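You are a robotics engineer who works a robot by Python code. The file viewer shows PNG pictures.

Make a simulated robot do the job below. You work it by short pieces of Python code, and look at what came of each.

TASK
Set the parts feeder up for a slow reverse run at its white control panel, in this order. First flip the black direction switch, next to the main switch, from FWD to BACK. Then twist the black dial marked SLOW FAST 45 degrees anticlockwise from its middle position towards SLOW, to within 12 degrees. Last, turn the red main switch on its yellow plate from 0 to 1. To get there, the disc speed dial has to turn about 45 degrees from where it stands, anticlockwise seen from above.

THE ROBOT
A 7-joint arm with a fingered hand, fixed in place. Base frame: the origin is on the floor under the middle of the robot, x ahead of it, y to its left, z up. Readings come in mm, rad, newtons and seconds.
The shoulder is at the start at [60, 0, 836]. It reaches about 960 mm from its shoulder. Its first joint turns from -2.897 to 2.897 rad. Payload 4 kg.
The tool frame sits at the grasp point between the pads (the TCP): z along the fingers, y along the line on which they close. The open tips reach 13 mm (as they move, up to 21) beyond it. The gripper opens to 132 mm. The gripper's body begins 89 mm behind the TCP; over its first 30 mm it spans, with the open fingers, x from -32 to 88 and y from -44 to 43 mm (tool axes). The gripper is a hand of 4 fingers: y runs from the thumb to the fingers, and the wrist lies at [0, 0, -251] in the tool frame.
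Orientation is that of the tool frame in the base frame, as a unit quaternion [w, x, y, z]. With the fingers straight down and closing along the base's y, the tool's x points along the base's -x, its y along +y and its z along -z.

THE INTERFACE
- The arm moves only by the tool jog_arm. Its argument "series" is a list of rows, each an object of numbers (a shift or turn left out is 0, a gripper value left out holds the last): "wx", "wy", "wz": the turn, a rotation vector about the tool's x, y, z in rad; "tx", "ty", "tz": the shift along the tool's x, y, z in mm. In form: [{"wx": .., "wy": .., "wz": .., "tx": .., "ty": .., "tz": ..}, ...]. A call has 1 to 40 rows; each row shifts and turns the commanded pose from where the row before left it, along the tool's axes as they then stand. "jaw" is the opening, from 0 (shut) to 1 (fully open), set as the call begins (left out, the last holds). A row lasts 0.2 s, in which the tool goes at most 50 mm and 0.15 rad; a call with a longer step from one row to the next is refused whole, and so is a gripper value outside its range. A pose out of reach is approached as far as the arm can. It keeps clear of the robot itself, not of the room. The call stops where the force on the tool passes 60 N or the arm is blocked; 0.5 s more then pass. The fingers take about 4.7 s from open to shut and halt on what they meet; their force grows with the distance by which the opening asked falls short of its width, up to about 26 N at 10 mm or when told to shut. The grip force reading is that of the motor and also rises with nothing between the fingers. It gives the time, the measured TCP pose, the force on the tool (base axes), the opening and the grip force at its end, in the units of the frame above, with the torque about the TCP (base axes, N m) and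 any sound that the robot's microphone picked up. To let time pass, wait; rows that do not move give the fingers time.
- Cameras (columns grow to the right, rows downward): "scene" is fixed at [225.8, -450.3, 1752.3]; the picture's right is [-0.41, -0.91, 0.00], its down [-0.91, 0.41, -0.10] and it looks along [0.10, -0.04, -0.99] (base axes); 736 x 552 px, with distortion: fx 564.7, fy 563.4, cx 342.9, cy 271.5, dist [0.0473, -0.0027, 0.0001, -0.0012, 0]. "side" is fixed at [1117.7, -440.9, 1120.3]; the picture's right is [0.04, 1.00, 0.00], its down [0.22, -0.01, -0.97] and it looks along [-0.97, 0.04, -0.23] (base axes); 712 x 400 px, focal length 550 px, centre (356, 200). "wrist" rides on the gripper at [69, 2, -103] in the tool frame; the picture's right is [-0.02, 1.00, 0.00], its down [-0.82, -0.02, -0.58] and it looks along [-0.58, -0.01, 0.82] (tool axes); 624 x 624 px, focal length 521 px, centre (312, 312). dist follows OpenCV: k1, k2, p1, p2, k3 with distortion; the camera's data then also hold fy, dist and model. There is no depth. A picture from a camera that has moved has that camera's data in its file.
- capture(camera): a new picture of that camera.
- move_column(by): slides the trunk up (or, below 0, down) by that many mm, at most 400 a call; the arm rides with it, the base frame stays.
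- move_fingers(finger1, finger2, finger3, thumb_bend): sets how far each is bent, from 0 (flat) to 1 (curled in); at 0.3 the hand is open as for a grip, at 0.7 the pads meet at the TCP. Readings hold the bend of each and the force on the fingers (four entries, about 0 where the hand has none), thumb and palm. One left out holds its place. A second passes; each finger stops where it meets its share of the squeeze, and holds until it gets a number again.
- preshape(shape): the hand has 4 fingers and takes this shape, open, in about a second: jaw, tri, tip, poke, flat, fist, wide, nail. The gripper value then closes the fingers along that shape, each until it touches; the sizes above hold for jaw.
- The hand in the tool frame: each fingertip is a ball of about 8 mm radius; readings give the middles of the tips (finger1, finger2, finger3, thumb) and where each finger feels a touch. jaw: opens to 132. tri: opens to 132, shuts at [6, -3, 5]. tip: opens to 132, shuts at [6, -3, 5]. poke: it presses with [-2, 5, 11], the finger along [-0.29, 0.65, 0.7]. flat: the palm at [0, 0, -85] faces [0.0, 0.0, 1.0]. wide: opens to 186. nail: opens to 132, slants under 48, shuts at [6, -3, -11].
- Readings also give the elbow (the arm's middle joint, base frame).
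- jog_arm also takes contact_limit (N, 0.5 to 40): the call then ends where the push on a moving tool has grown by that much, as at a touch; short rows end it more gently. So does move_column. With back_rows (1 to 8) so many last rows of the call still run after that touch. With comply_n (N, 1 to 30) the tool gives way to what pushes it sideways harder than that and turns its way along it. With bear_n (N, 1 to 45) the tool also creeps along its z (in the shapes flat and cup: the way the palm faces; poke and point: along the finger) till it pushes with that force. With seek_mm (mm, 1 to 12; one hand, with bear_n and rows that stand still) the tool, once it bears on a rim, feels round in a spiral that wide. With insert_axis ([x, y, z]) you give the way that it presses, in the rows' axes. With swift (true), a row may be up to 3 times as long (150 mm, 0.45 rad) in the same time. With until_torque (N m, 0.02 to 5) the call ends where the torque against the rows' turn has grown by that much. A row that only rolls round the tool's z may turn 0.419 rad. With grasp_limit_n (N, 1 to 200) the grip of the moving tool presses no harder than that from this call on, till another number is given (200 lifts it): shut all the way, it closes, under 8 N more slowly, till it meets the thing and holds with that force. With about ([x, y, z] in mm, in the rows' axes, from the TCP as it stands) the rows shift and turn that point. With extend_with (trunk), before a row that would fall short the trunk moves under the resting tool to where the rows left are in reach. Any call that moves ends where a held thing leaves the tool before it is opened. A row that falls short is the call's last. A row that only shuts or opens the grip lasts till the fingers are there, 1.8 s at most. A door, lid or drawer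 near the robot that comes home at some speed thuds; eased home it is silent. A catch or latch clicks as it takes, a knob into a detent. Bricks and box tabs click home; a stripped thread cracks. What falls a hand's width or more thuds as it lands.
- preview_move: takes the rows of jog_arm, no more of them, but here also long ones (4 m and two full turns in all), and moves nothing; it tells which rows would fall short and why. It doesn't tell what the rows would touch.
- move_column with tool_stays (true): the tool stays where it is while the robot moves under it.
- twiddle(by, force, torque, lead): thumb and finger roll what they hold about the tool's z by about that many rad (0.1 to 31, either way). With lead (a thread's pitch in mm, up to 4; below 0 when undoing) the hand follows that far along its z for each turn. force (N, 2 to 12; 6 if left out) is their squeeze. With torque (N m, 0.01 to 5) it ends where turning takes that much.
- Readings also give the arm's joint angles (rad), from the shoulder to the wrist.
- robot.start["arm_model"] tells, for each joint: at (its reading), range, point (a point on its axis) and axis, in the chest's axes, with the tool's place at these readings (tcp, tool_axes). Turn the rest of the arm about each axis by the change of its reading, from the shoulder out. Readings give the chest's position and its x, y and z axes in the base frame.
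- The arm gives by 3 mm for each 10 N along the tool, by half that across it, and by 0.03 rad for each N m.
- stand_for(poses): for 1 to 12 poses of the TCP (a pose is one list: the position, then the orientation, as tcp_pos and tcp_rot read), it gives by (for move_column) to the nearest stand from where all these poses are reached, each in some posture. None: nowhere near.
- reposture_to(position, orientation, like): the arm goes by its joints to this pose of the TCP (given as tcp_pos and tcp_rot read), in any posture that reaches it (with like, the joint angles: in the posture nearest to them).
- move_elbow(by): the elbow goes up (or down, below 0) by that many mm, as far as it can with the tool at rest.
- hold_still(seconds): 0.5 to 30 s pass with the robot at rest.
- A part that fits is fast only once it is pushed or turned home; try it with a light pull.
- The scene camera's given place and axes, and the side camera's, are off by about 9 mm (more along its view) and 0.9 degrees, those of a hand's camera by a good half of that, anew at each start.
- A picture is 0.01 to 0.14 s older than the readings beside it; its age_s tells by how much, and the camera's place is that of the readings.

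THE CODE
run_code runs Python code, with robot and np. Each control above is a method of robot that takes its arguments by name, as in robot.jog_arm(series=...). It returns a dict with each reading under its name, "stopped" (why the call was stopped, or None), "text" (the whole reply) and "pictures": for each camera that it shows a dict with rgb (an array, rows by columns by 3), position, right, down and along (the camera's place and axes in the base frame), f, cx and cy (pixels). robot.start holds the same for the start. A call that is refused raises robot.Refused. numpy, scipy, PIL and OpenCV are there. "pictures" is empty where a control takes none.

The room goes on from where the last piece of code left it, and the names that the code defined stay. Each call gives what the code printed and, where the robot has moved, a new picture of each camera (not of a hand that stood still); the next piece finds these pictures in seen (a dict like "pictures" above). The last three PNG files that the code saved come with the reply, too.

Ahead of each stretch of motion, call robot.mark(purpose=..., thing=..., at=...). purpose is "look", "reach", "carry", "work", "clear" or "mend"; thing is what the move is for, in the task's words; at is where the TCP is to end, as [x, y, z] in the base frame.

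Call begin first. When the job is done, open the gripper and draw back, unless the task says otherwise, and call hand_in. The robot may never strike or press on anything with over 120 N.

Request:
begin()

```text
The code runs in /workdir/runs/start0.
clock: 0.0
tcp_pos: [550.9, -163.0, 1019.6]
tcp_rot: [0.0, 0.0, 1.0, 0.0]
contact_force: [0.0, -0.5, 0.2]
torque: [-0.02, 0.02, 0.05]
grip_width: 131.7
grip_force: 0.1
shape: jaw
bend: [0.3, 0.3, 0.3, 0.3]
finger forces: [0.1, 0.0, 0.0, 0.0, 0.1, 0.0]
fingertips: [[17.9, 74.3, 5.2], [-17.8, 73.9, 4.7], [-18.2, -73.6, 4.1], [18.7, -74.2, 4.2]]
joint angles: [0.356, 0.501, 0.07, 0.787, -0.035, 1.855, -1.876]
elbow: [256.0, -70.0, 1140.7]
trunk travel left (down, up): [-281.0, 309.0]
chest position: [1.3, -0.3, 835.2]
chest axes: [[1.0, 0.0001, -0.0002], [-0.0001, 1.0, 0.0], [0.0002, 0.0, 1.0]]
at 0 s; pictures: scene, wrist, side
```

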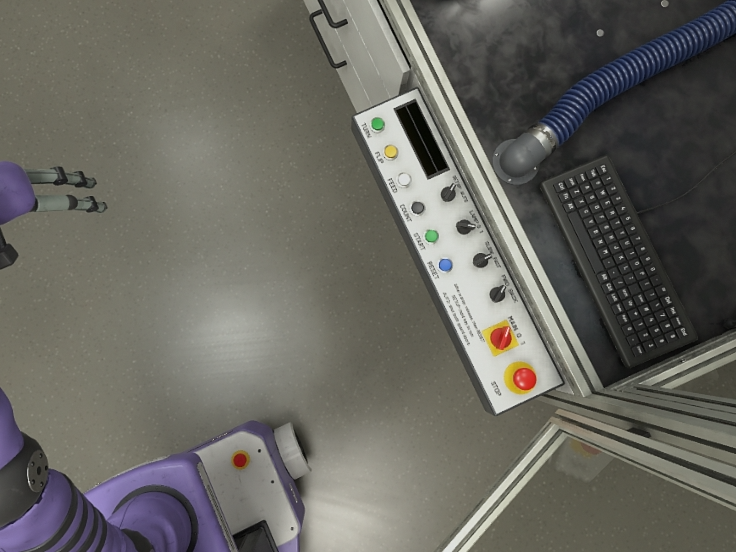

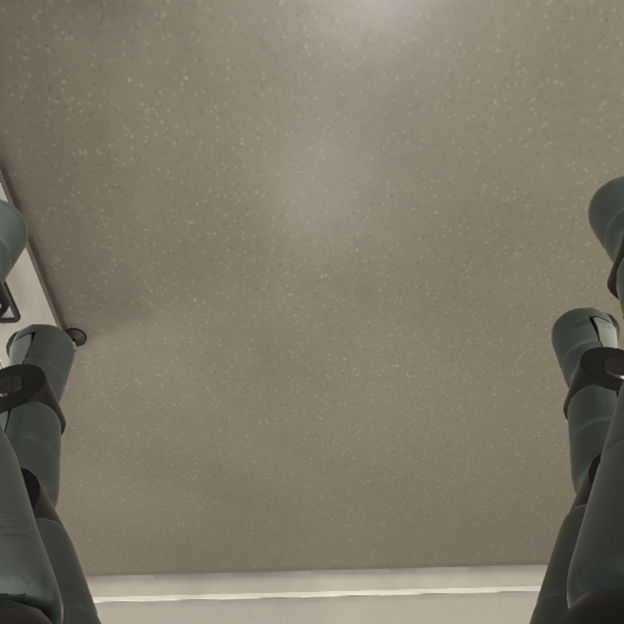

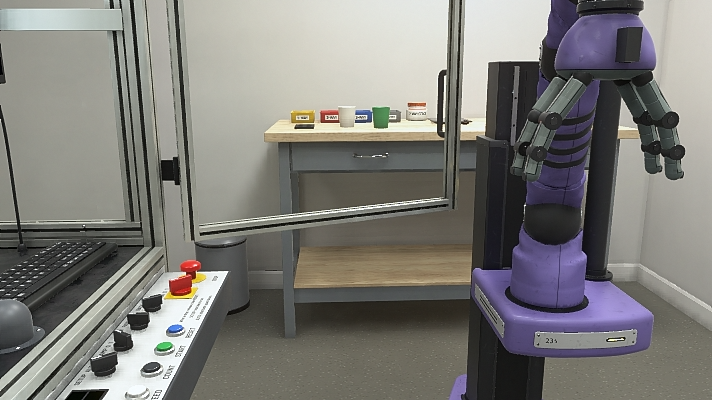

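```python
import cv2, json
from PIL import Image
S=robot.start
print(S.keys())
print(S['arm_model'])
for k,p in S['pictures'].items():
    print(k,{a:(b if a!='rgb' else b.shape) for a,b in p.items()})
def crop(p,box,sc,name):
    im=Image.fromarray(p['rgb'] if isinstance(p,dict) else p).crop(box)
    im=im.resize((int(im.width*sc),int(im.height*sc)),Image.BICUBIC); im.save(name)
crop(S['pictures']['scene'],(420,170,580,420),5,'a.png')
crop(S['pictures']['side'],(70,245,240,400),6,'b.png')
```

```text
dict_keys(['stopped', 'text', 'clock', 'tcp_pos', 'tcp_rot', 'contact_force', 'torque', 'grip_width', 'grip_force', 'shape', 'bend', 'finger forces', 'fingertips', 'joint angles', 'elbow', 'trunk travel left (down, up)', 'chest position', 'chest axes', 'pictures', 'arm_model'])
{'at': [0.3564, 0.50073, 0.06981, 0.78645, -0.03473, 1.85459, -1.8764], 'range': [[-2.86234, 2.86234], [-1.46608, 2.05949], [-2.56563, 2.56563], [0.03491, 2.56563], [-2.86234, 2.86234], [-2.00713, 2.00713], [-3.00197, 3.00197]], 'point': [[59.9, 0.0, -165.4], [59.8, 0.0, 0.2], [109.7, -18.6, 97.5], [257.7, -70.9, 306.5], [344.1, -99.5, 372.2], [549.8, -164.3, 435.3], [549.8, -164.3, 365.3]], 'axis': [[0.0002, 0.0, -1.0], [0.349, 0.9371, 0.0001], [0.4497, -0.1675, 0.8773], [0.2908, 0.9562, 0.0335], [0.9155, -0.2883, 0.2808], [0.3003, 0.9538, 0.0002], [0.0008, -0.0001, -1.0]], 'slides': [False, False, False, False, False, False, False], 'tcp': [550.0, -164.3, 183.9], 'tool_axes': [[-1.0, -0.0007, -0.0008], [-0.0007, 1.0, -0.0001], [0.0008, -0.0001, -1.0]]}
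scene {'position': array([ 225.8, -450.3, 1752.3]), 'right': array([-0.4127, -0.9109,  0.    ]), 'down': array([-0.9058,  0.4105, -0.1047]), 'along': array([ 0.0954, -0.0432, -0.9945]), 'f': 564.7, 'cx': 342.9, 'cy': 271.5, 'fy': 563.4, 'dist': array([ 0.0473, -0.0027,  0.0001, -0.0012,  0.    ]), 'model': 'radial', 'age_s': 0.065, 'rgb': (552, 736, 3)}
wrist {'position': array([ 480.7, -162. , 1121.5]), 'right': array([2.530e-02, 9.997e-01, 7.000e-04]), 'down': array([ 0.8152, -0.021 ,  0.5789]), 'along': array([ 0.5787, -0.0141, -0.8155]), 'f': 521.1, 'cx': 312.0, 'cy': 312.0, 'age_s': 0.027, 'rgb': (624, 624, 3)}
side {'position': array([1117.7, -440.9, 1120.3]), 'right': array([0.0445, 0.999 , 0.    ]), 'down': array([ 0.2249, -0.01  , -0.9743]), 'along': array([-0.9734,  0.0433, -0.2251]), 'f': 549.5, 'cx': 356.0, 'cy': 200.0, 'age_s': 0.115, 'rgb': (400, 712, 3)}
at 0 s; pictures: a.png, b.png
```

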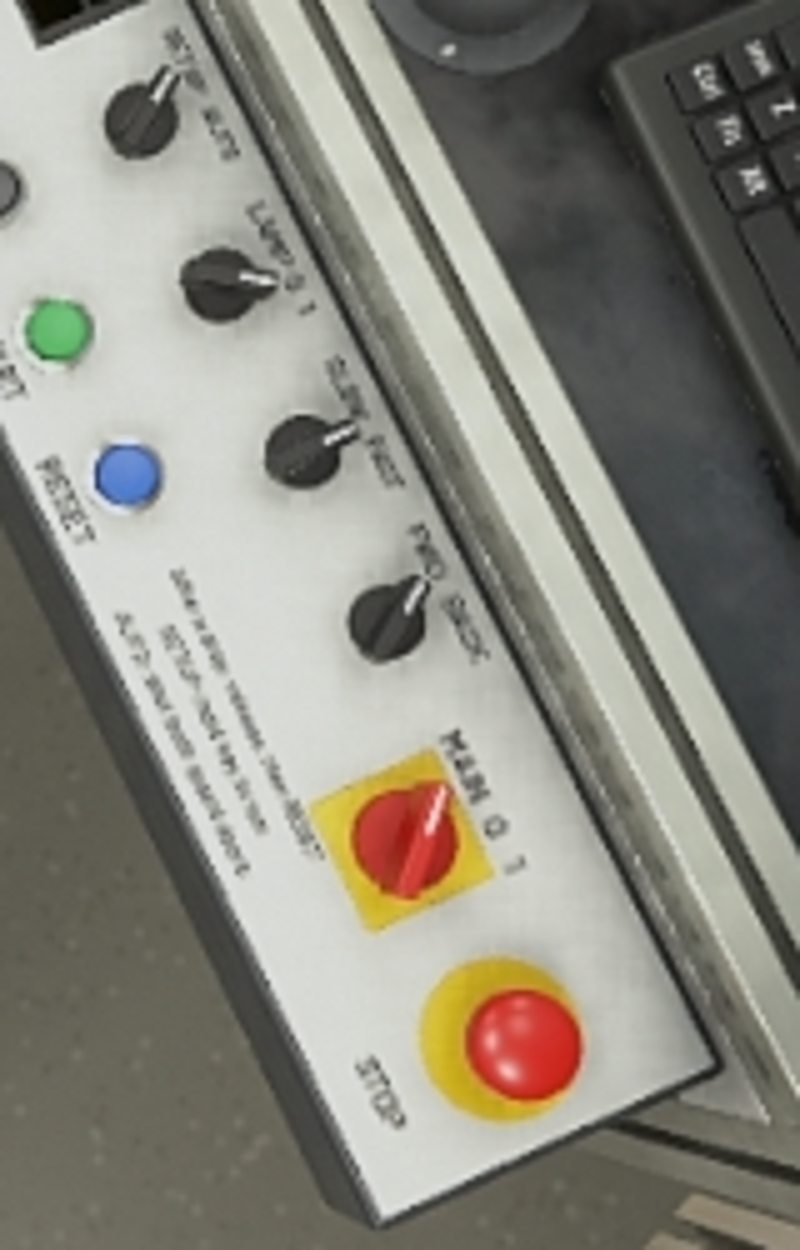

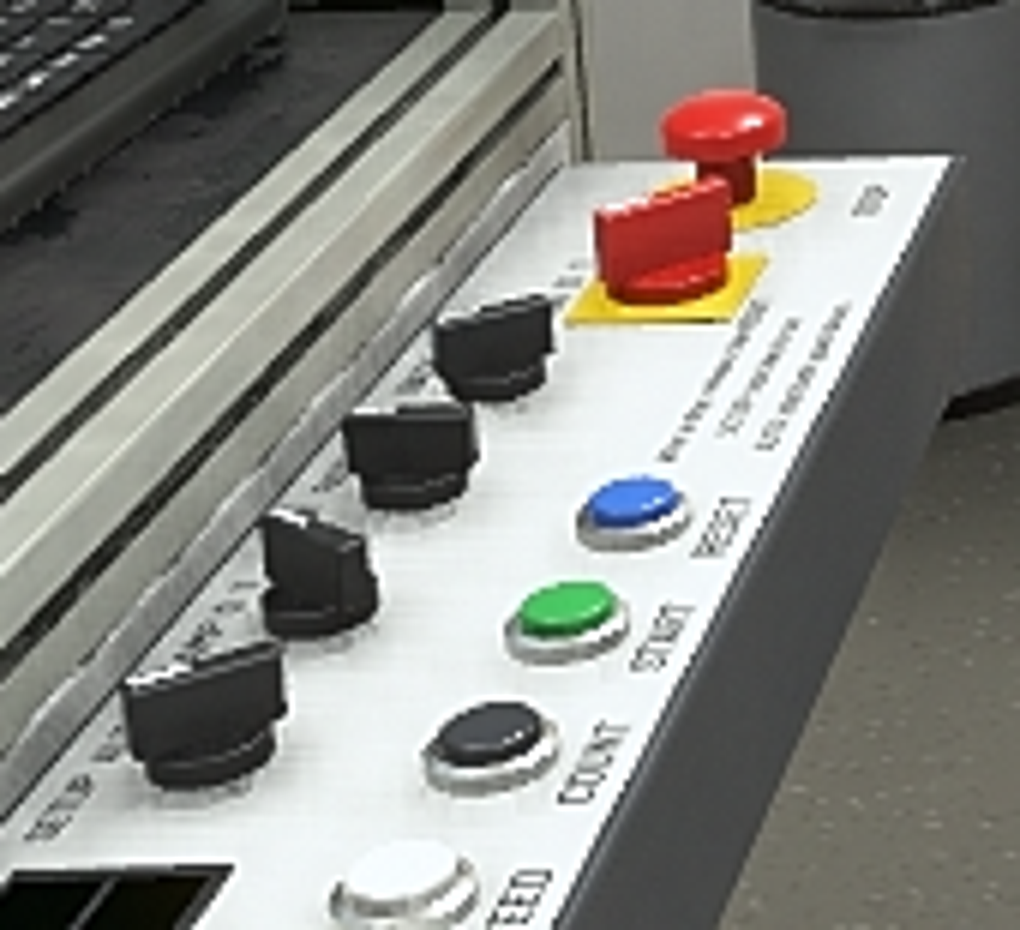

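```python
def ray(p,uv):
    u,v=uv
    if 'dist' in p:
        K=np.array([[p['f'],0,p['cx']],[0,p.get('fy',p['f']),p['cy']],[0,0,1]])
        x,y=cv2.undistortPoints(np.array([[[u,v]]],float),K,np.array(p['dist']))[0,0]
    else:
        x,y=(u-p['cx'])/p['f'],(v-p['cy'])/p['f']
    d=x*np.array(p['right'])+y*np.array(p['down'])+np.array(p['along'])
    return np.array(p['position'],float),d/np.linalg.norm(d)
def tri(obs):
    A=np.zeros((3,3));b=np.zeros(3);rs=[ray(p,uv) for p,uv in obs]
    for o,d in rs:
        M=np.eye(3)-np.outer(d,d);A+=M;b+=M@o
    X=np.linalg.solve(A,b)
    return X,[round(float(np.linalg.norm(np.cross(X-o,d))),1) for o,d in rs]
def proj(p,X):
    X=np.array(X,float)-p['position'];x=X@p['right']/(X@p['along']);y=X@p['down']/(X@p['along'])
    if 'dist' in p:
        k1,k2,p1,p2,k3=p['dist'];r=x*x+y*y;s=1+k1*r+k2*r*r
        x,y=x*s+2*p1*x*y+p2*(r+2*x*x),y*s+p1*(r+2*y*y)+2*p2*x*y
    return np.array([p['cx']+p['f']*x,p['cy']+p.get('fy',p['f'])*y])
def onz(p,uv,z):
    o,d=ray(p,uv);return o+d*(z-o[2])/d[2]
np.set_printoptions(precision=3,suppress=True)
sc=S['pictures']['scene'];sd=S['pictures']['side']
A=lambda x,y:(420+x/5,170+y/5);B=lambda x,y:(70+x/6,245+y/6)
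pts={'stop':(A(523,1043),B(725,115)),'blue':(A(128,474),B(635,497)),'green':(A(58,329),B(567,603)),
'c1':(A(718,1063),B(568,163)),'c2':(A(380,1222),B(950,158)),
'y1':(A(433,747),B(567,322)),'y2':(A(309,804),B(733,320)),'y3':(A(371,934),B(768,256)),
'main_tip':(A(444,787),B(600,212)),'main_tail':(A(407,897),B(727,178)),
'dir_tip':(A(424,578),B(438,323)),'spd_tip':(A(355,427),B(347,411)),'lamp_tip':(A(277,281),B(270,513)),'set_tip':(A(174,70),B(128,685)),
'disp':(A(40,45),B(235,867)),'black':((417.7,207.7),B(492,728))}
P={}
for k,(a,b) in pts.items():
    P[k],e=tri([(sc,a),(sd,b)]);print(k,P[k],e)
crop(sc,(330,300,736,552),3,'a.png');crop(sd,(100,0,500,300),3,'b.png')
```

```text
stop [  18.296 -722.888  730.559] [13.3, 13.3]
blue [ 261.376 -689.23   705.21 ] [13.7, 13.7]
green [ 322.192 -689.526  705.096] [14.3, 14.3]
c1 [ -23.477 -791.813  698.211] [12.7, 12.7]
c2 [ -25.036 -655.075  698.189] [13.3, 13.3]
y1 [ 122.624 -749.055  698.642] [13.3, 13.3]
y2 [ 122.051 -697.592  698.515] [12.8, 12.8]
y3 [  69.932 -697.966  699.132] [13.5, 13.5]
main_tip [ 111.537 -738.434  731.142] [14.3, 14.3]
main_tail [  81.204 -707.479  731.072] [12.7, 12.7]
dir_tip [ 182.23  -767.055  723.815] [13.9, 13.9]
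spd_tip [ 243.367 -770.394  723.378] [15.6, 15.6]
lamp_tip [ 304.653 -768.427  722.615] [15.8, 15.8]
set_tip [ 392.996 -768.176  722.247] [15.7, 15.7]
disp [ 426.917 -733.403  695.064] [15.3, 15.3]
black [ 382.26  -689.44   703.713] [14.8, 14.8]
at 0 s; pictures: a.png, b.png
```

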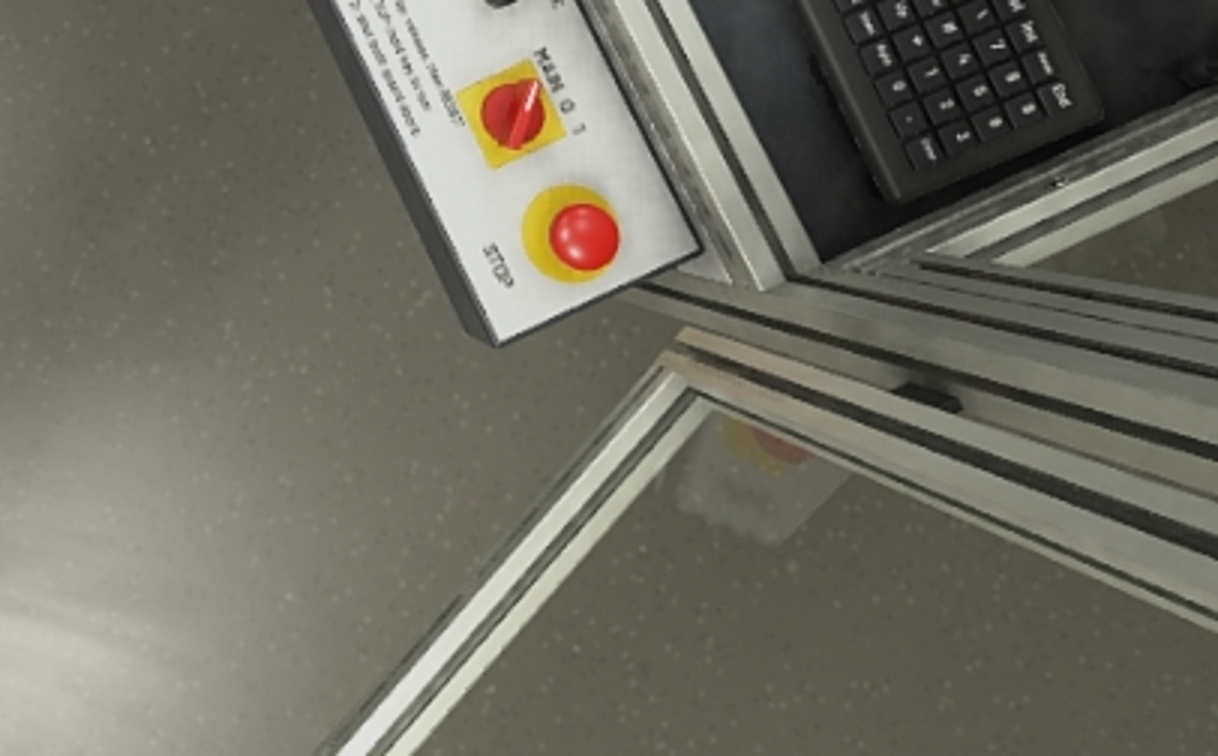

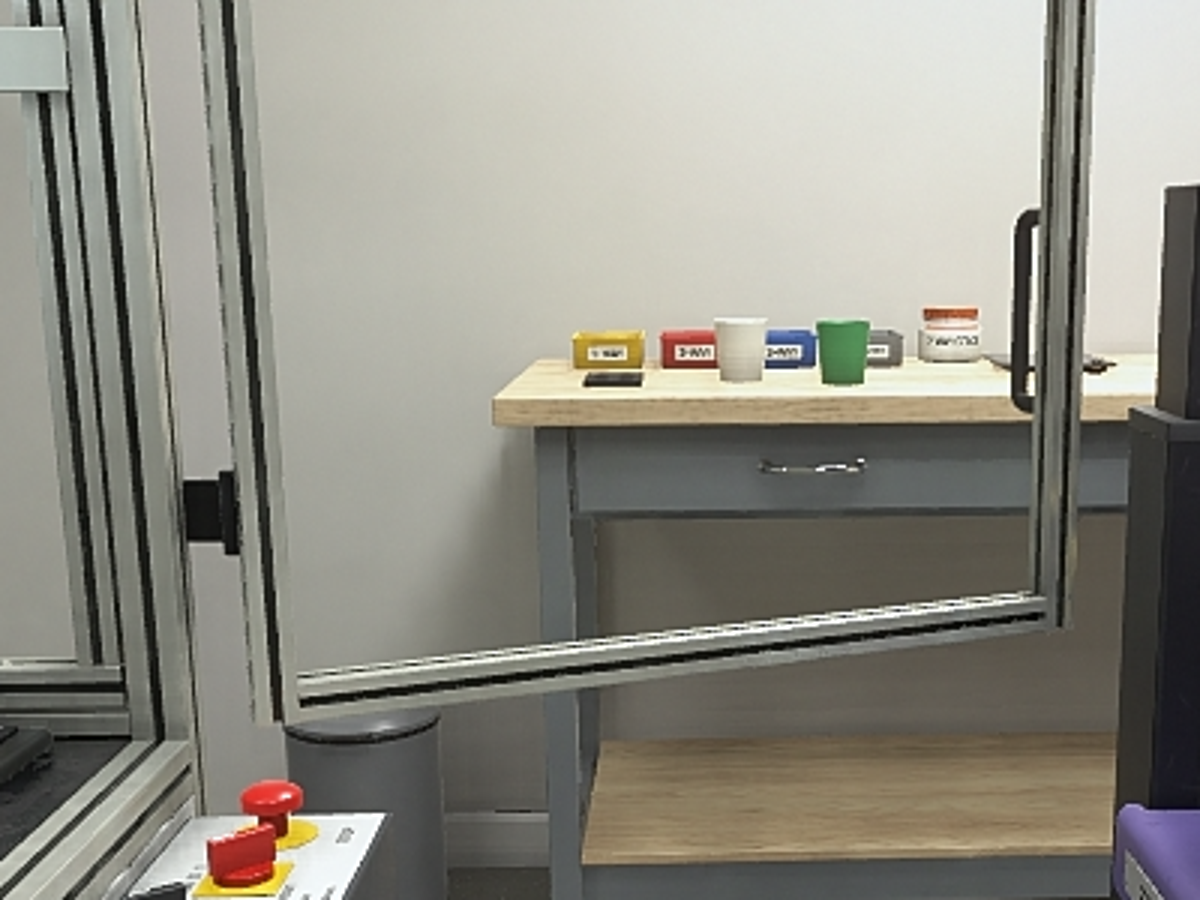

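```python
from scipy.spatial.transform import Rotation as Rot, Slerp
from PIL import ImageDraw
def q2R(q): return Rot.from_quat([q[1],q[2],q[3],q[0]]).as_matrix()
def R2q(R):
    q=Rot.from_matrix(R).as_quat();return [float(q[3]),float(q[0]),float(q[1]),float(q[2])]
def tipsW(r): return np.array(r['tcp_pos'])+np.array(r['fingertips'])@q2R(r['tcp_rot']).T
def overlay(p,box,s,Xs,name,col='red'):
    im=Image.fromarray(p['rgb']).crop(box);im=im.resize((int(im.width*s),int(im.height*s)),Image.BICUBIC);d=ImageDraw.Draw(im)
    for X in Xs:
        u,v=(proj(p,X)-box[:2])*s;d.ellipse((u-3,v-3,u+3,v+3),fill=col)
    im.save(name)
T=tipsW(S);print(T)
overlay(sc,(0,140,130,240),7,T,'a.png');overlay(sd,(490,100,712,220),5,T,'b.png')
def pose_R(head,tilt,roll=0):
    # tool x heading (deg); tilt: wrist leans toward tool +x heading
    h=np.radians(head);x=np.array([np.cos(h),np.sin(h),0]);z=np.array([0,0,-1.]);y=np.cross(z,x)
    R=np.c_[x,y,z]
    return R@Rot.from_rotvec([0,-np.radians(tilt),0]).as_matrix()@Rot.from_rotvec([np.radians(roll),0,0]).as_matrix()
print(pose_R(90,20))
for t in (0,10,15,20,25):
    for nm,c,hs in (('dir',[173,-752,720],(120,60)),('spd',[243,-752,720],(90,135)),('main',[96,-723,725],(135,45))):
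        try:
            r=robot.stand_for(poses=[c+R2q(pose_R(h,t)) for h in hs]);print(t,nm,r['text'])
        except Exception as e: print(t,nm,e)
```

```text
[[ 533.   -88.7 1014.4]
 [ 568.7  -89.1 1014.9]
 [ 569.1 -236.6 1015.5]
 [ 532.2 -237.2 1015.4]]
[[ 0.     1.    -0.   ]
 [ 0.94  -0.    -0.342]
 [-0.342  0.    -0.94 ]]
0 dir by: None
0 spd by: None
0 main by: None
10 dir by: None
10 spd by: None
10 main by: None
15 dir by: None
15 spd by: None
15 main by: None
20 dir by: None
20 spd by: None
20 main by: None
25 dir by: None
25 spd by: None
25 main by: 100.0
at 0 s; pictures: scene, wrist, side, a.png, b.png
```

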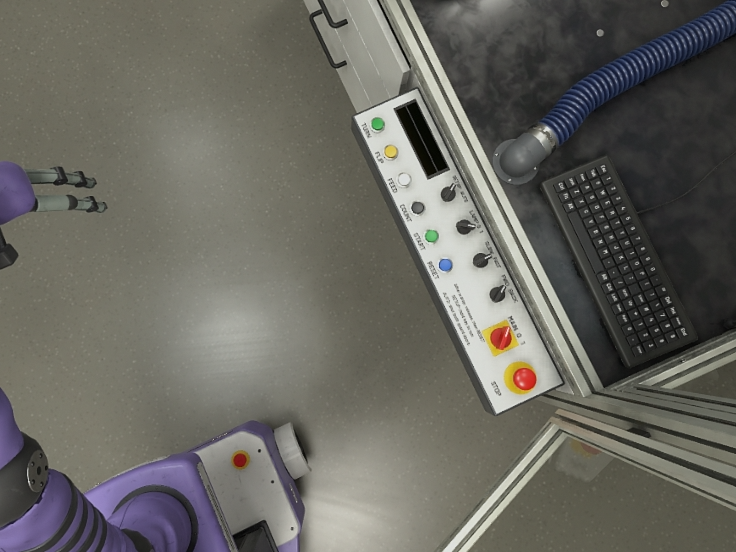

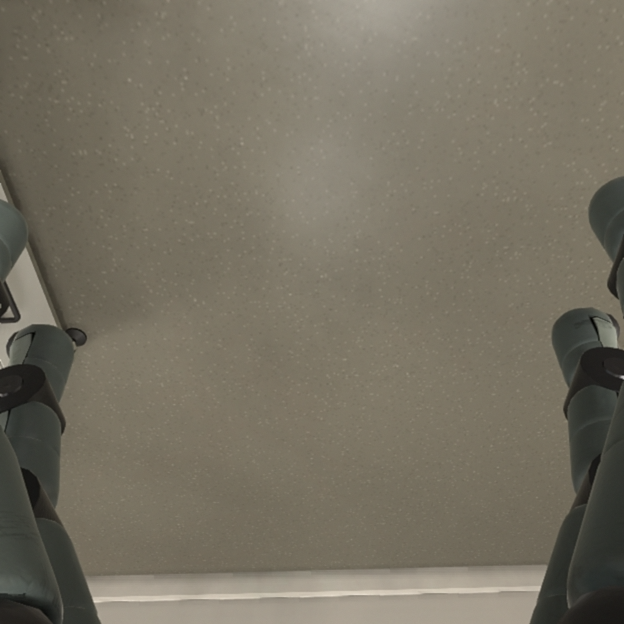

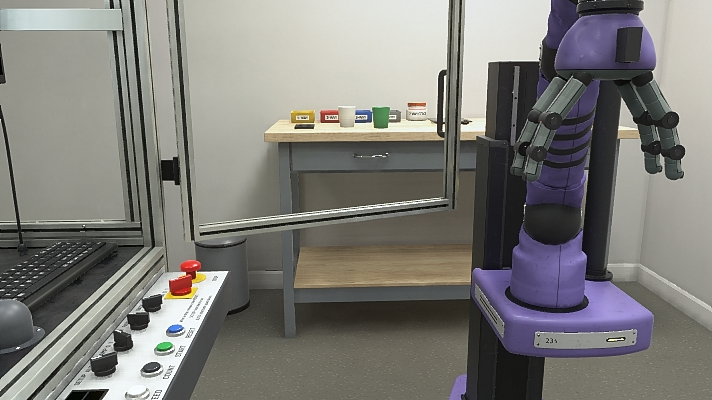

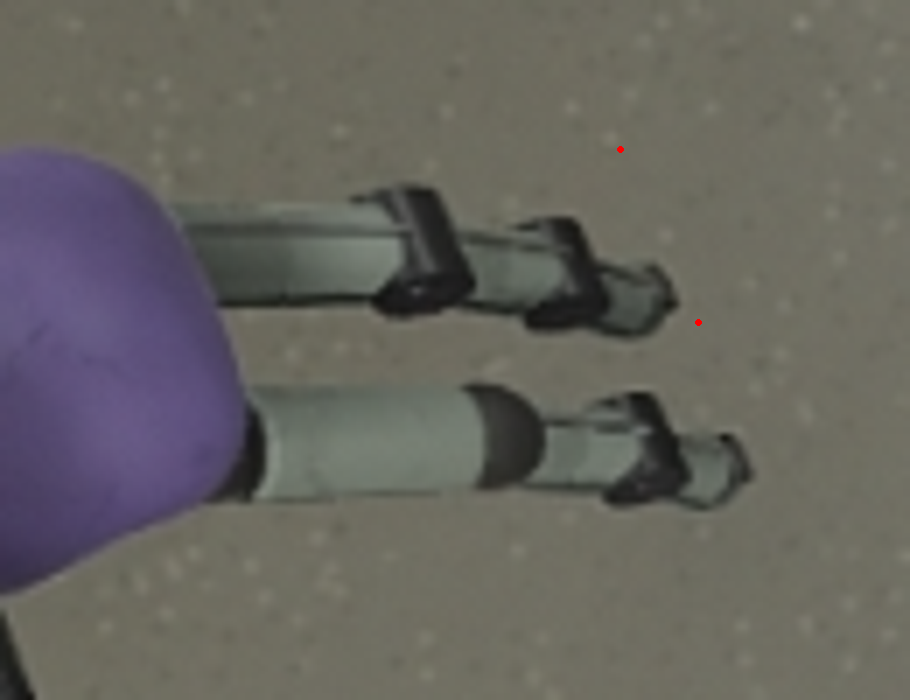

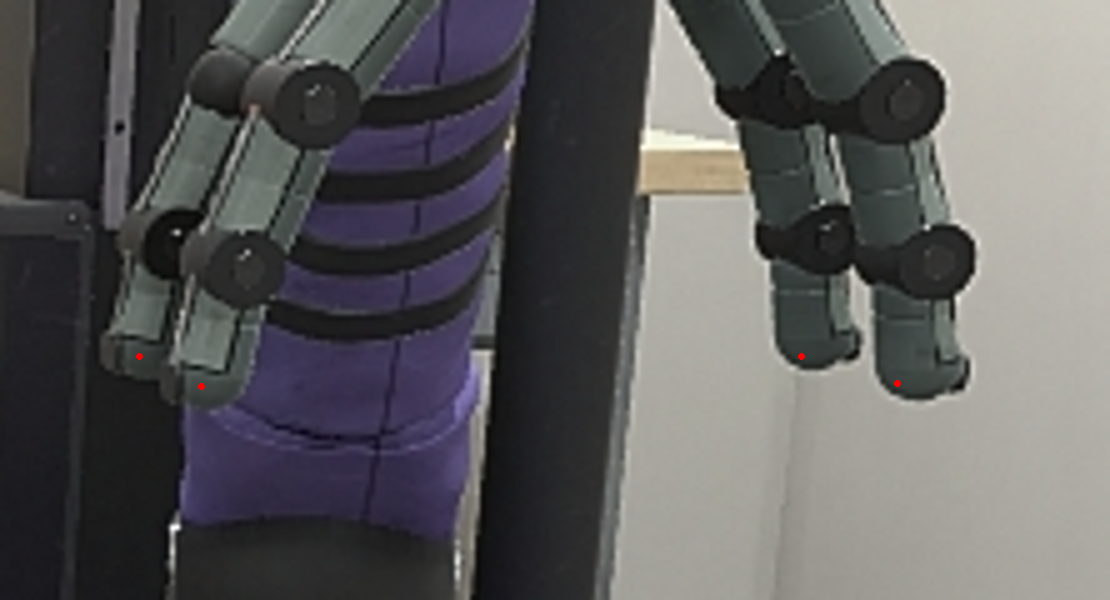

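```python
from scipy.optimize import least_squares
def adj(p,x):
    q=dict(p);R=Rot.from_rotvec(x[3:6]).as_matrix()
    q['position']=p['position']+x[:3]
    for k in('right','down','along'):q[k]=R@p[k]
    return q
ft_sc={2:(91,182.9),3:(101.7,207.4)};ft_sd={3:(519.6,169),2:(532,174),0:(652,166.4),1:(673,172)}
def res(x):
    a,b=adj(sc,x[:6]),adj(sd,x[6:12]);r=[]
    for o in(0,6): r+=list(x[o:o+3]/7)+list(x[o+3:o+6]/0.012)
    for i,uv in ft_sc.items(): r+=list((proj(a,T[i])-uv)/1.2)
    for i,uv in ft_sd.items(): r+=list((proj(b,T[i])-uv)/1.2)
    r.append((proj(b,[61,0,615])[0]-547.5)/2)
    Q={}
    for k,(u,v) in pts.items():
        X,_=tri([(a,u),(b,v)]);Q[k]=X;r+=list((proj(a,X)-u)/.6)+list((proj(b,X)-v)/.6)
    for g in(['c1','c2','disp'],['blue','green','black'],['dir_tip','spd_tip','lamp_tip','set_tip'],['y1','y2','y3']):
        z=np.array([Q[k][2] for k in g]);r+=list((z-z.mean())/.8)
    return np.array(r)
f=least_squares(res,np.zeros(12),x_scale=[7,7,7,.01,.01,.01]*2);print(f.x,f.cost)
sc2,sd2=adj(sc,f.x[:6]),adj(sd,f.x[6:]);fx=f.x
for k,(a,b) in pts.items():
    P[k],e=tri([(sc2,a),(sd2,b)]);print(k,P[k],e)
zp=P['c1'][2]
for nm,uv in(('dir',A(387,623)),('spd',A(303,452)),('lamp',A(219,285)),('main',A(405,841))):
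    c=onz(sc2,uv,zp+7);print(nm,c,np.hypot(c[0]-61,c[1]))
```

```text
[ 6.179 -2.484  9.189 -0.016 -0.023  0.005 -3.828  2.582 -8.154 -0.004
  0.007  0.003] 13.903678772634024
stop [  49.126 -727.743  746.113] [0.4, 0.4]
blue [ 290.301 -693.523  722.653] [0.0, 0.0]
green [ 350.614 -693.363  723.142] [0.2, 0.2]
c1 [   8.881 -795.389  715.954] [1.0, 1.0]
c2 [   7.598 -661.469  714.48 ] [1.1, 1.1]
y1 [ 152.832 -752.978  716.13 ] [0.7, 0.7]
y2 [ 152.498 -702.53   715.514] [0.4, 0.4]
y3 [ 100.997 -703.133  715.899] [0.4, 0.4]
main_tip [ 141.024 -742.652  746.944] [0.6, 0.6]
main_tail [ 111.226 -712.396  746.553] [0.4, 0.4]
dir_tip [ 210.986 -770.387  740.561] [0.5, 0.5]
spd_tip [ 271.443 -773.321  740.454] [0.7, 0.7]
lamp_tip [ 332.183 -770.959  740.201] [0.5, 0.5]
set_tip [ 419.731 -769.966  740.823] [0.3, 0.3]
disp [ 454.159 -735.422  715.339] [0.3, 0.3]
black [ 410.223 -692.769  722.581] [0.4, 0.4]
dir [ 201.261 -756.556  722.954] 769.4483262528449
spd [ 271.314 -756.355  722.954] 785.0506012251399
lamp [ 341.217 -755.394  722.954] 805.6932797401698
main [ 126.91  -727.151  722.954] 730.1315709404695
at 0 s; pictures: none, as the robot has not moved
```

```python
def rows_from(p0,R0,poses):
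    rows=[];p,R=np.array(p0,float),R0
    for p1,R1 in poses:
        t=R.T@(np.array(p1)-p);w=Rot.from_matrix(R.T@R1).as_rotvec()
        rows.append(dict(zip(('tx','ty','tz','wx','wy','wz'),map(float,list(t)+list(w)))));p,R=np.array(p1,float),R1
    return rows
p0=np.array(S['tcp_pos']);R0=q2R(S['tcp_rot'])
sh=np.array([61.2,-0.3,835.4])
for t in (15,18,20,22,25,28,32,36):
    R=pose_R(105,t);c=np.array([271,-756.,0]);c[2]=835+251*R[2,2]
    w=c-251*R[:,2]
    r=robot.preview_move(series=rows_from(p0,R0,[([380,-500,800],pose_R(130,t)),(c,R)]))
    print(t,np.linalg.norm(w-sh).round(1),r['text'],'|',robot.stand_for(poses=[list(c)+R2q(R)])['text'])
```

```text
15 719.3 would fall short: row 2 (row 2: the arm is stretched; short by 26.0 mm and 0.035 rad; no clear posture reaches the last pose from here; it does with the tool turned by [-0.262, -0.436, 0.087] rad about the base axes; with extend_with the robot looks for a place from which the rows are in reach)
fingertips at the last pose, as now bent (base frame): [[338.0, -723.0, 583.0], [347.0, -756.0, 592.0], [204.0, -795.0, 592.0], [195.0, -761.0, 583.0]] | by: None
18 706.7 would fall short: row 2 (row 2: the arm is stretched; short by 7.0 mm and 0.0 rad; no clear posture reaches the last pose from here; it does with the tool turned by [-0.244, -0.07, 0.0] rad about the base axes; with extend_with the robot looks for a place from which the rows are in reach)
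fingertips at the last pose, as now bent (base frame): [[338.0, -723.0, 586.0], [347.0, -756.0, 597.0], [204.0, -795.0, 597.0], [195.0, -762.0, 586.0]] | by: None
20 698.4 every row is in reach
fingertips at the last pose, as now bent (base frame): [[338.0, -724.0, 588.0], [347.0, -756.0, 600.0], [204.0, -795.0, 600.0], [196.0, -762.0, 588.0]] | by: None
22 690.3 every row is in reach
fingertips at the last pose, as now bent (base frame): [[339.0, -724.0, 591.0], [347.0, -756.0, 604.0], [204.0, -795.0, 604.0], [196.0, -762.0, 591.0]] | by: None
25 678.2 every row is in reach
fingertips at the last pose, as now bent (base frame): [[339.0, -725.0, 595.0], [347.0, -756.0, 610.0], [204.0, -795.0, 610.0], [196.0, -763.0, 595.0]] | by: None
28 666.5 every row is in reach
fingertips at the last pose, as now bent (base frame): [[339.0, -725.0, 600.0], [347.0, -756.0, 617.0], [204.0, -794.0, 617.0], [196.0, -764.0, 600.0]] | by: 0.0
32 651.3 every row is in reach
fingertips at the last pose, as now bent (base frame): [[339.0, -726.0, 608.0], [347.0, -756.0, 627.0], [204.0, -794.0, 627.0], [196.0, -765.0, 608.0]] | by: 0.0
36 636.8 every row is in reach
fingertips at the last pose, as now bent (base frame): [[339.0, -727.0, 617.0], [347.0, -755.0, 638.0], [204.0, -794.0, 638.0], [196.0, -766.0, 617.0]] | by: 0.0
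at 0 s; pictures: scene, wrist, side
```

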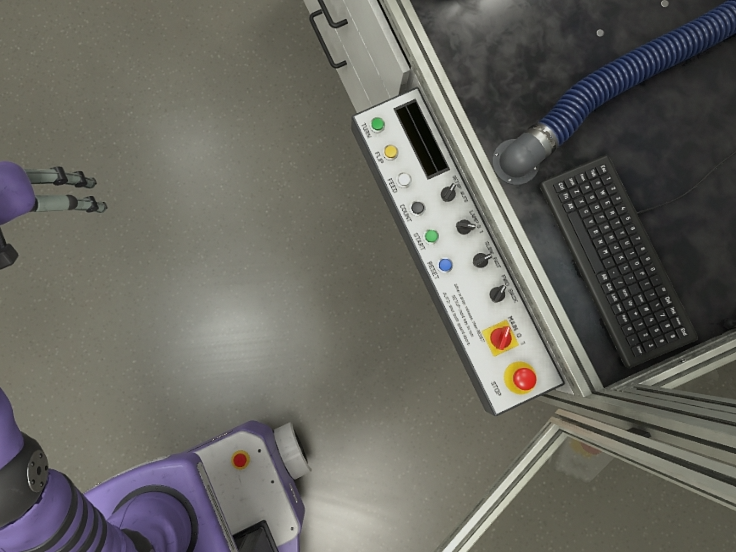

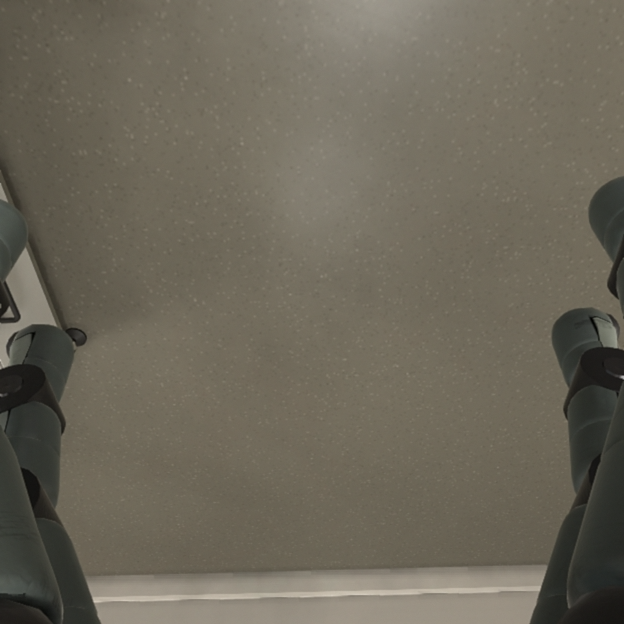

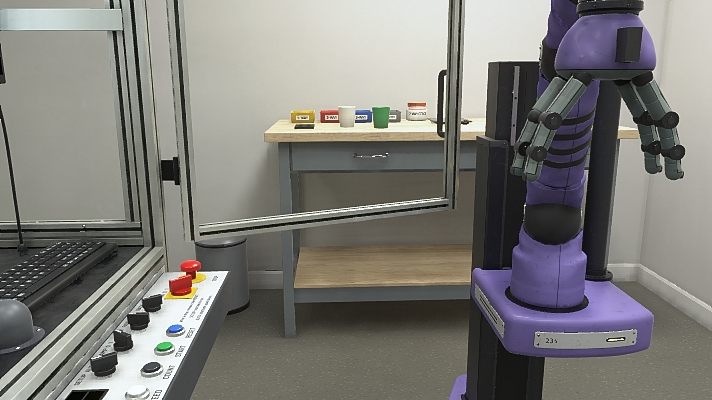

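```python
cmd=[p0.copy(),R0.copy()]
def show(r):
    print({k:r.get(k) for k in('stopped','clock','tcp_pos','tcp_rot','contact_force','torque','grip_width','grip_force','finger forces','fingertips','joint angles','chest position')})
    ex=[l for l in r['text'].split('\n') if l.split(':')[0] not in S]
    print('   ',ex)
def run(poses,**kw):
    global last
    r=robot.jog_arm(series=rows_from(cmd[0],cmd[1],poses),**kw)
    if r['stopped'] is None: cmd[0],cmd[1]=np.array(poses[-1][0],float),poses[-1][1]
    else: cmd[0],cmd[1]=np.array(r['tcp_pos']),q2R(r['tcp_rot'])
    last=r;show(r);return r
def bez(ctrl,R1,n,ease=True,rot_end=1.0):
    from math import comb
    C=[cmd[0]]+[np.array(c,float) for c in ctrl];m=len(C)-1
    sl=Slerp([0,1],Rot.from_matrix([cmd[1],R1]));out=[]
    for i in range(1,n+1):
        s=i/n
        if ease: s=0.5*s+0.5*(3*s*s-2*s**3)
        out.append((sum(comb(m,k)*s**k*(1-s)**(m-k)*C[k] for k in range(m+1)),sl(min(1,s/rot_end)).as_matrix()))
    return out
Rv=pose_R(120,18);pv=np.array([222,-690,825.])
path=bez([[470,-520,960],pv],Rv,18)
print([round(np.linalg.norm(p-251*R[:,2]-(sh+[0,0,140]))) for p,R in path])
robot.mark(purpose='reach',thing='black direction switch',at=pv.tolist())
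r=robot.move_column(by=140,tool_stays=True);show(r)
pr=robot.preview_move(series=rows_from(cmd[0],cmd[1],path));print(pr['text'])
if 'every row' in pr['text']:
    r1=run(path,jaw=0.17)
```

```text
[593, 591, 589, 588, 588, 589, 591, 594, 598, 602, 607, 612, 617, 622, 627, 632, 637, 640]
{'stopped': None, 'clock': 2.6, 'tcp_pos': [550.2, -163.7, 1017.9], 'tcp_rot': [0.0, 0.0, 1.0, 0.0], 'contact_force': [-0.3, -0.3, -0.2], 'torque': [0.01, -0.02, -0.01], 'grip_width': 131.7, 'grip_force': 0.0, 'finger forces': [0.0, 0.1, 0.1, 0.1, 0.0, 0.0], 'fingertips': [[17.9, 74.3, 5.2], [-17.8, 73.9, 4.7], [-18.2, -73.6, 4.1], [18.7, -74.2, 4.2]], 'joint angles': [0.368, 0.422, 0.066, 1.347, -0.028, 1.374, -1.873], 'chest position': [0.7, -0.6, 976.3]}
    []
every row is in reach
fingertips at the last pose, as now bent (base frame): [[278.0, -641.0, 814.0], [295.0, -671.0, 826.0], [167.0, -745.0, 825.0], [150.0, -715.0, 814.0]]
{'stopped': None, 'clock': 6.7, 'tcp_pos': [221.8, -693.7, 824.8], 'tcp_rot': [0.135, 0.494, 0.855, -0.078], 'contact_force': [-0.1, 0.3, 0.2], 'torque': [-0.01, 0.07, 0.03], 'grip_width': 22.2, 'grip_force': 0.1, 'finger forces': [0.0, 0.1, 0.0, 0.0, 0.1, 0.0], 'fingertips': [[17.6, 19.2, 5.0], [-17.7, 19.2, 4.7], [-18.0, -19.6, 4.9], [18.2, -19.5, 4.7]], 'joint angles': [1.311, 0.946, -0.14, 1.042, 0.279, 0.878, -2.049], 'chest position': [0.7, -0.6, 976.2]}
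    ["joints allow a turn about the tool's z of: [5.411, -1.396]"]
at 7 s; pictures: scene, wrist, side
```

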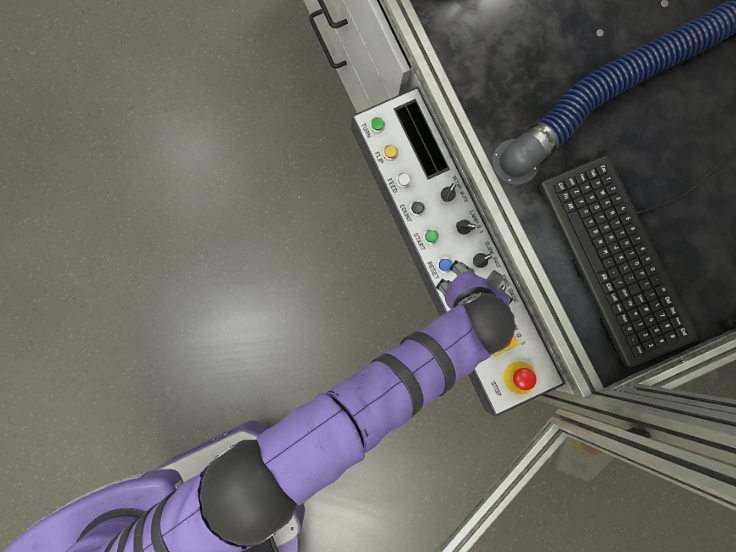

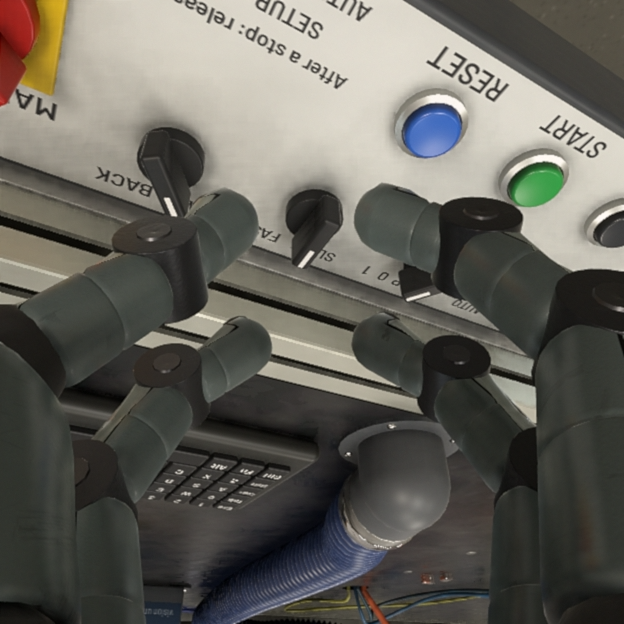

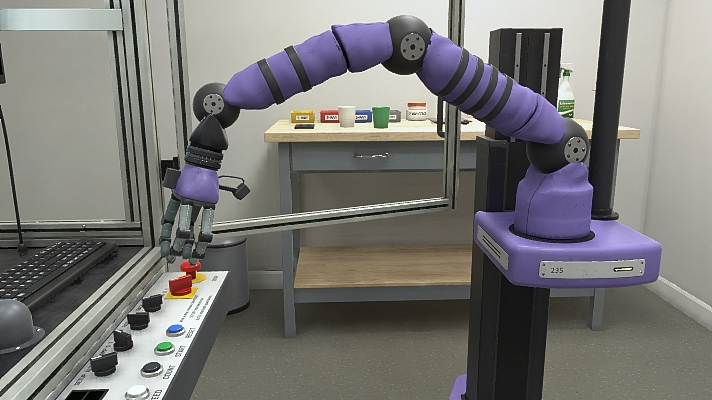

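```python
w1=seen['wrist'];sd_1=seen['side'];sc_1=seen['scene']
print({k:v for k,v in w1.items() if k!='rgb'})
T1=tipsW(r1)
overlay(w1,(100,70,480,400),3,list(T1)+list(P.values()),'a.png')
overlay(dict(sd2,rgb=sd_1['rgb']),(130,190,250,310),8,T1,'b.png')
crop(w1,(125,115,365,280),6,'c.png')
```

```text
{'position': array([ 172.8, -609. ,  901. ]), 'right': array([0.877, 0.48 , 0.009]), 'down': array([ 0.281, -0.528,  0.801]), 'along': array([ 0.389, -0.7  , -0.598]), 'f': 521.1, 'cx': 312.0, 'cy': 312.0, 'age_s': 0.042}
at 7 s; pictures: a.png, b.png, c.png
```

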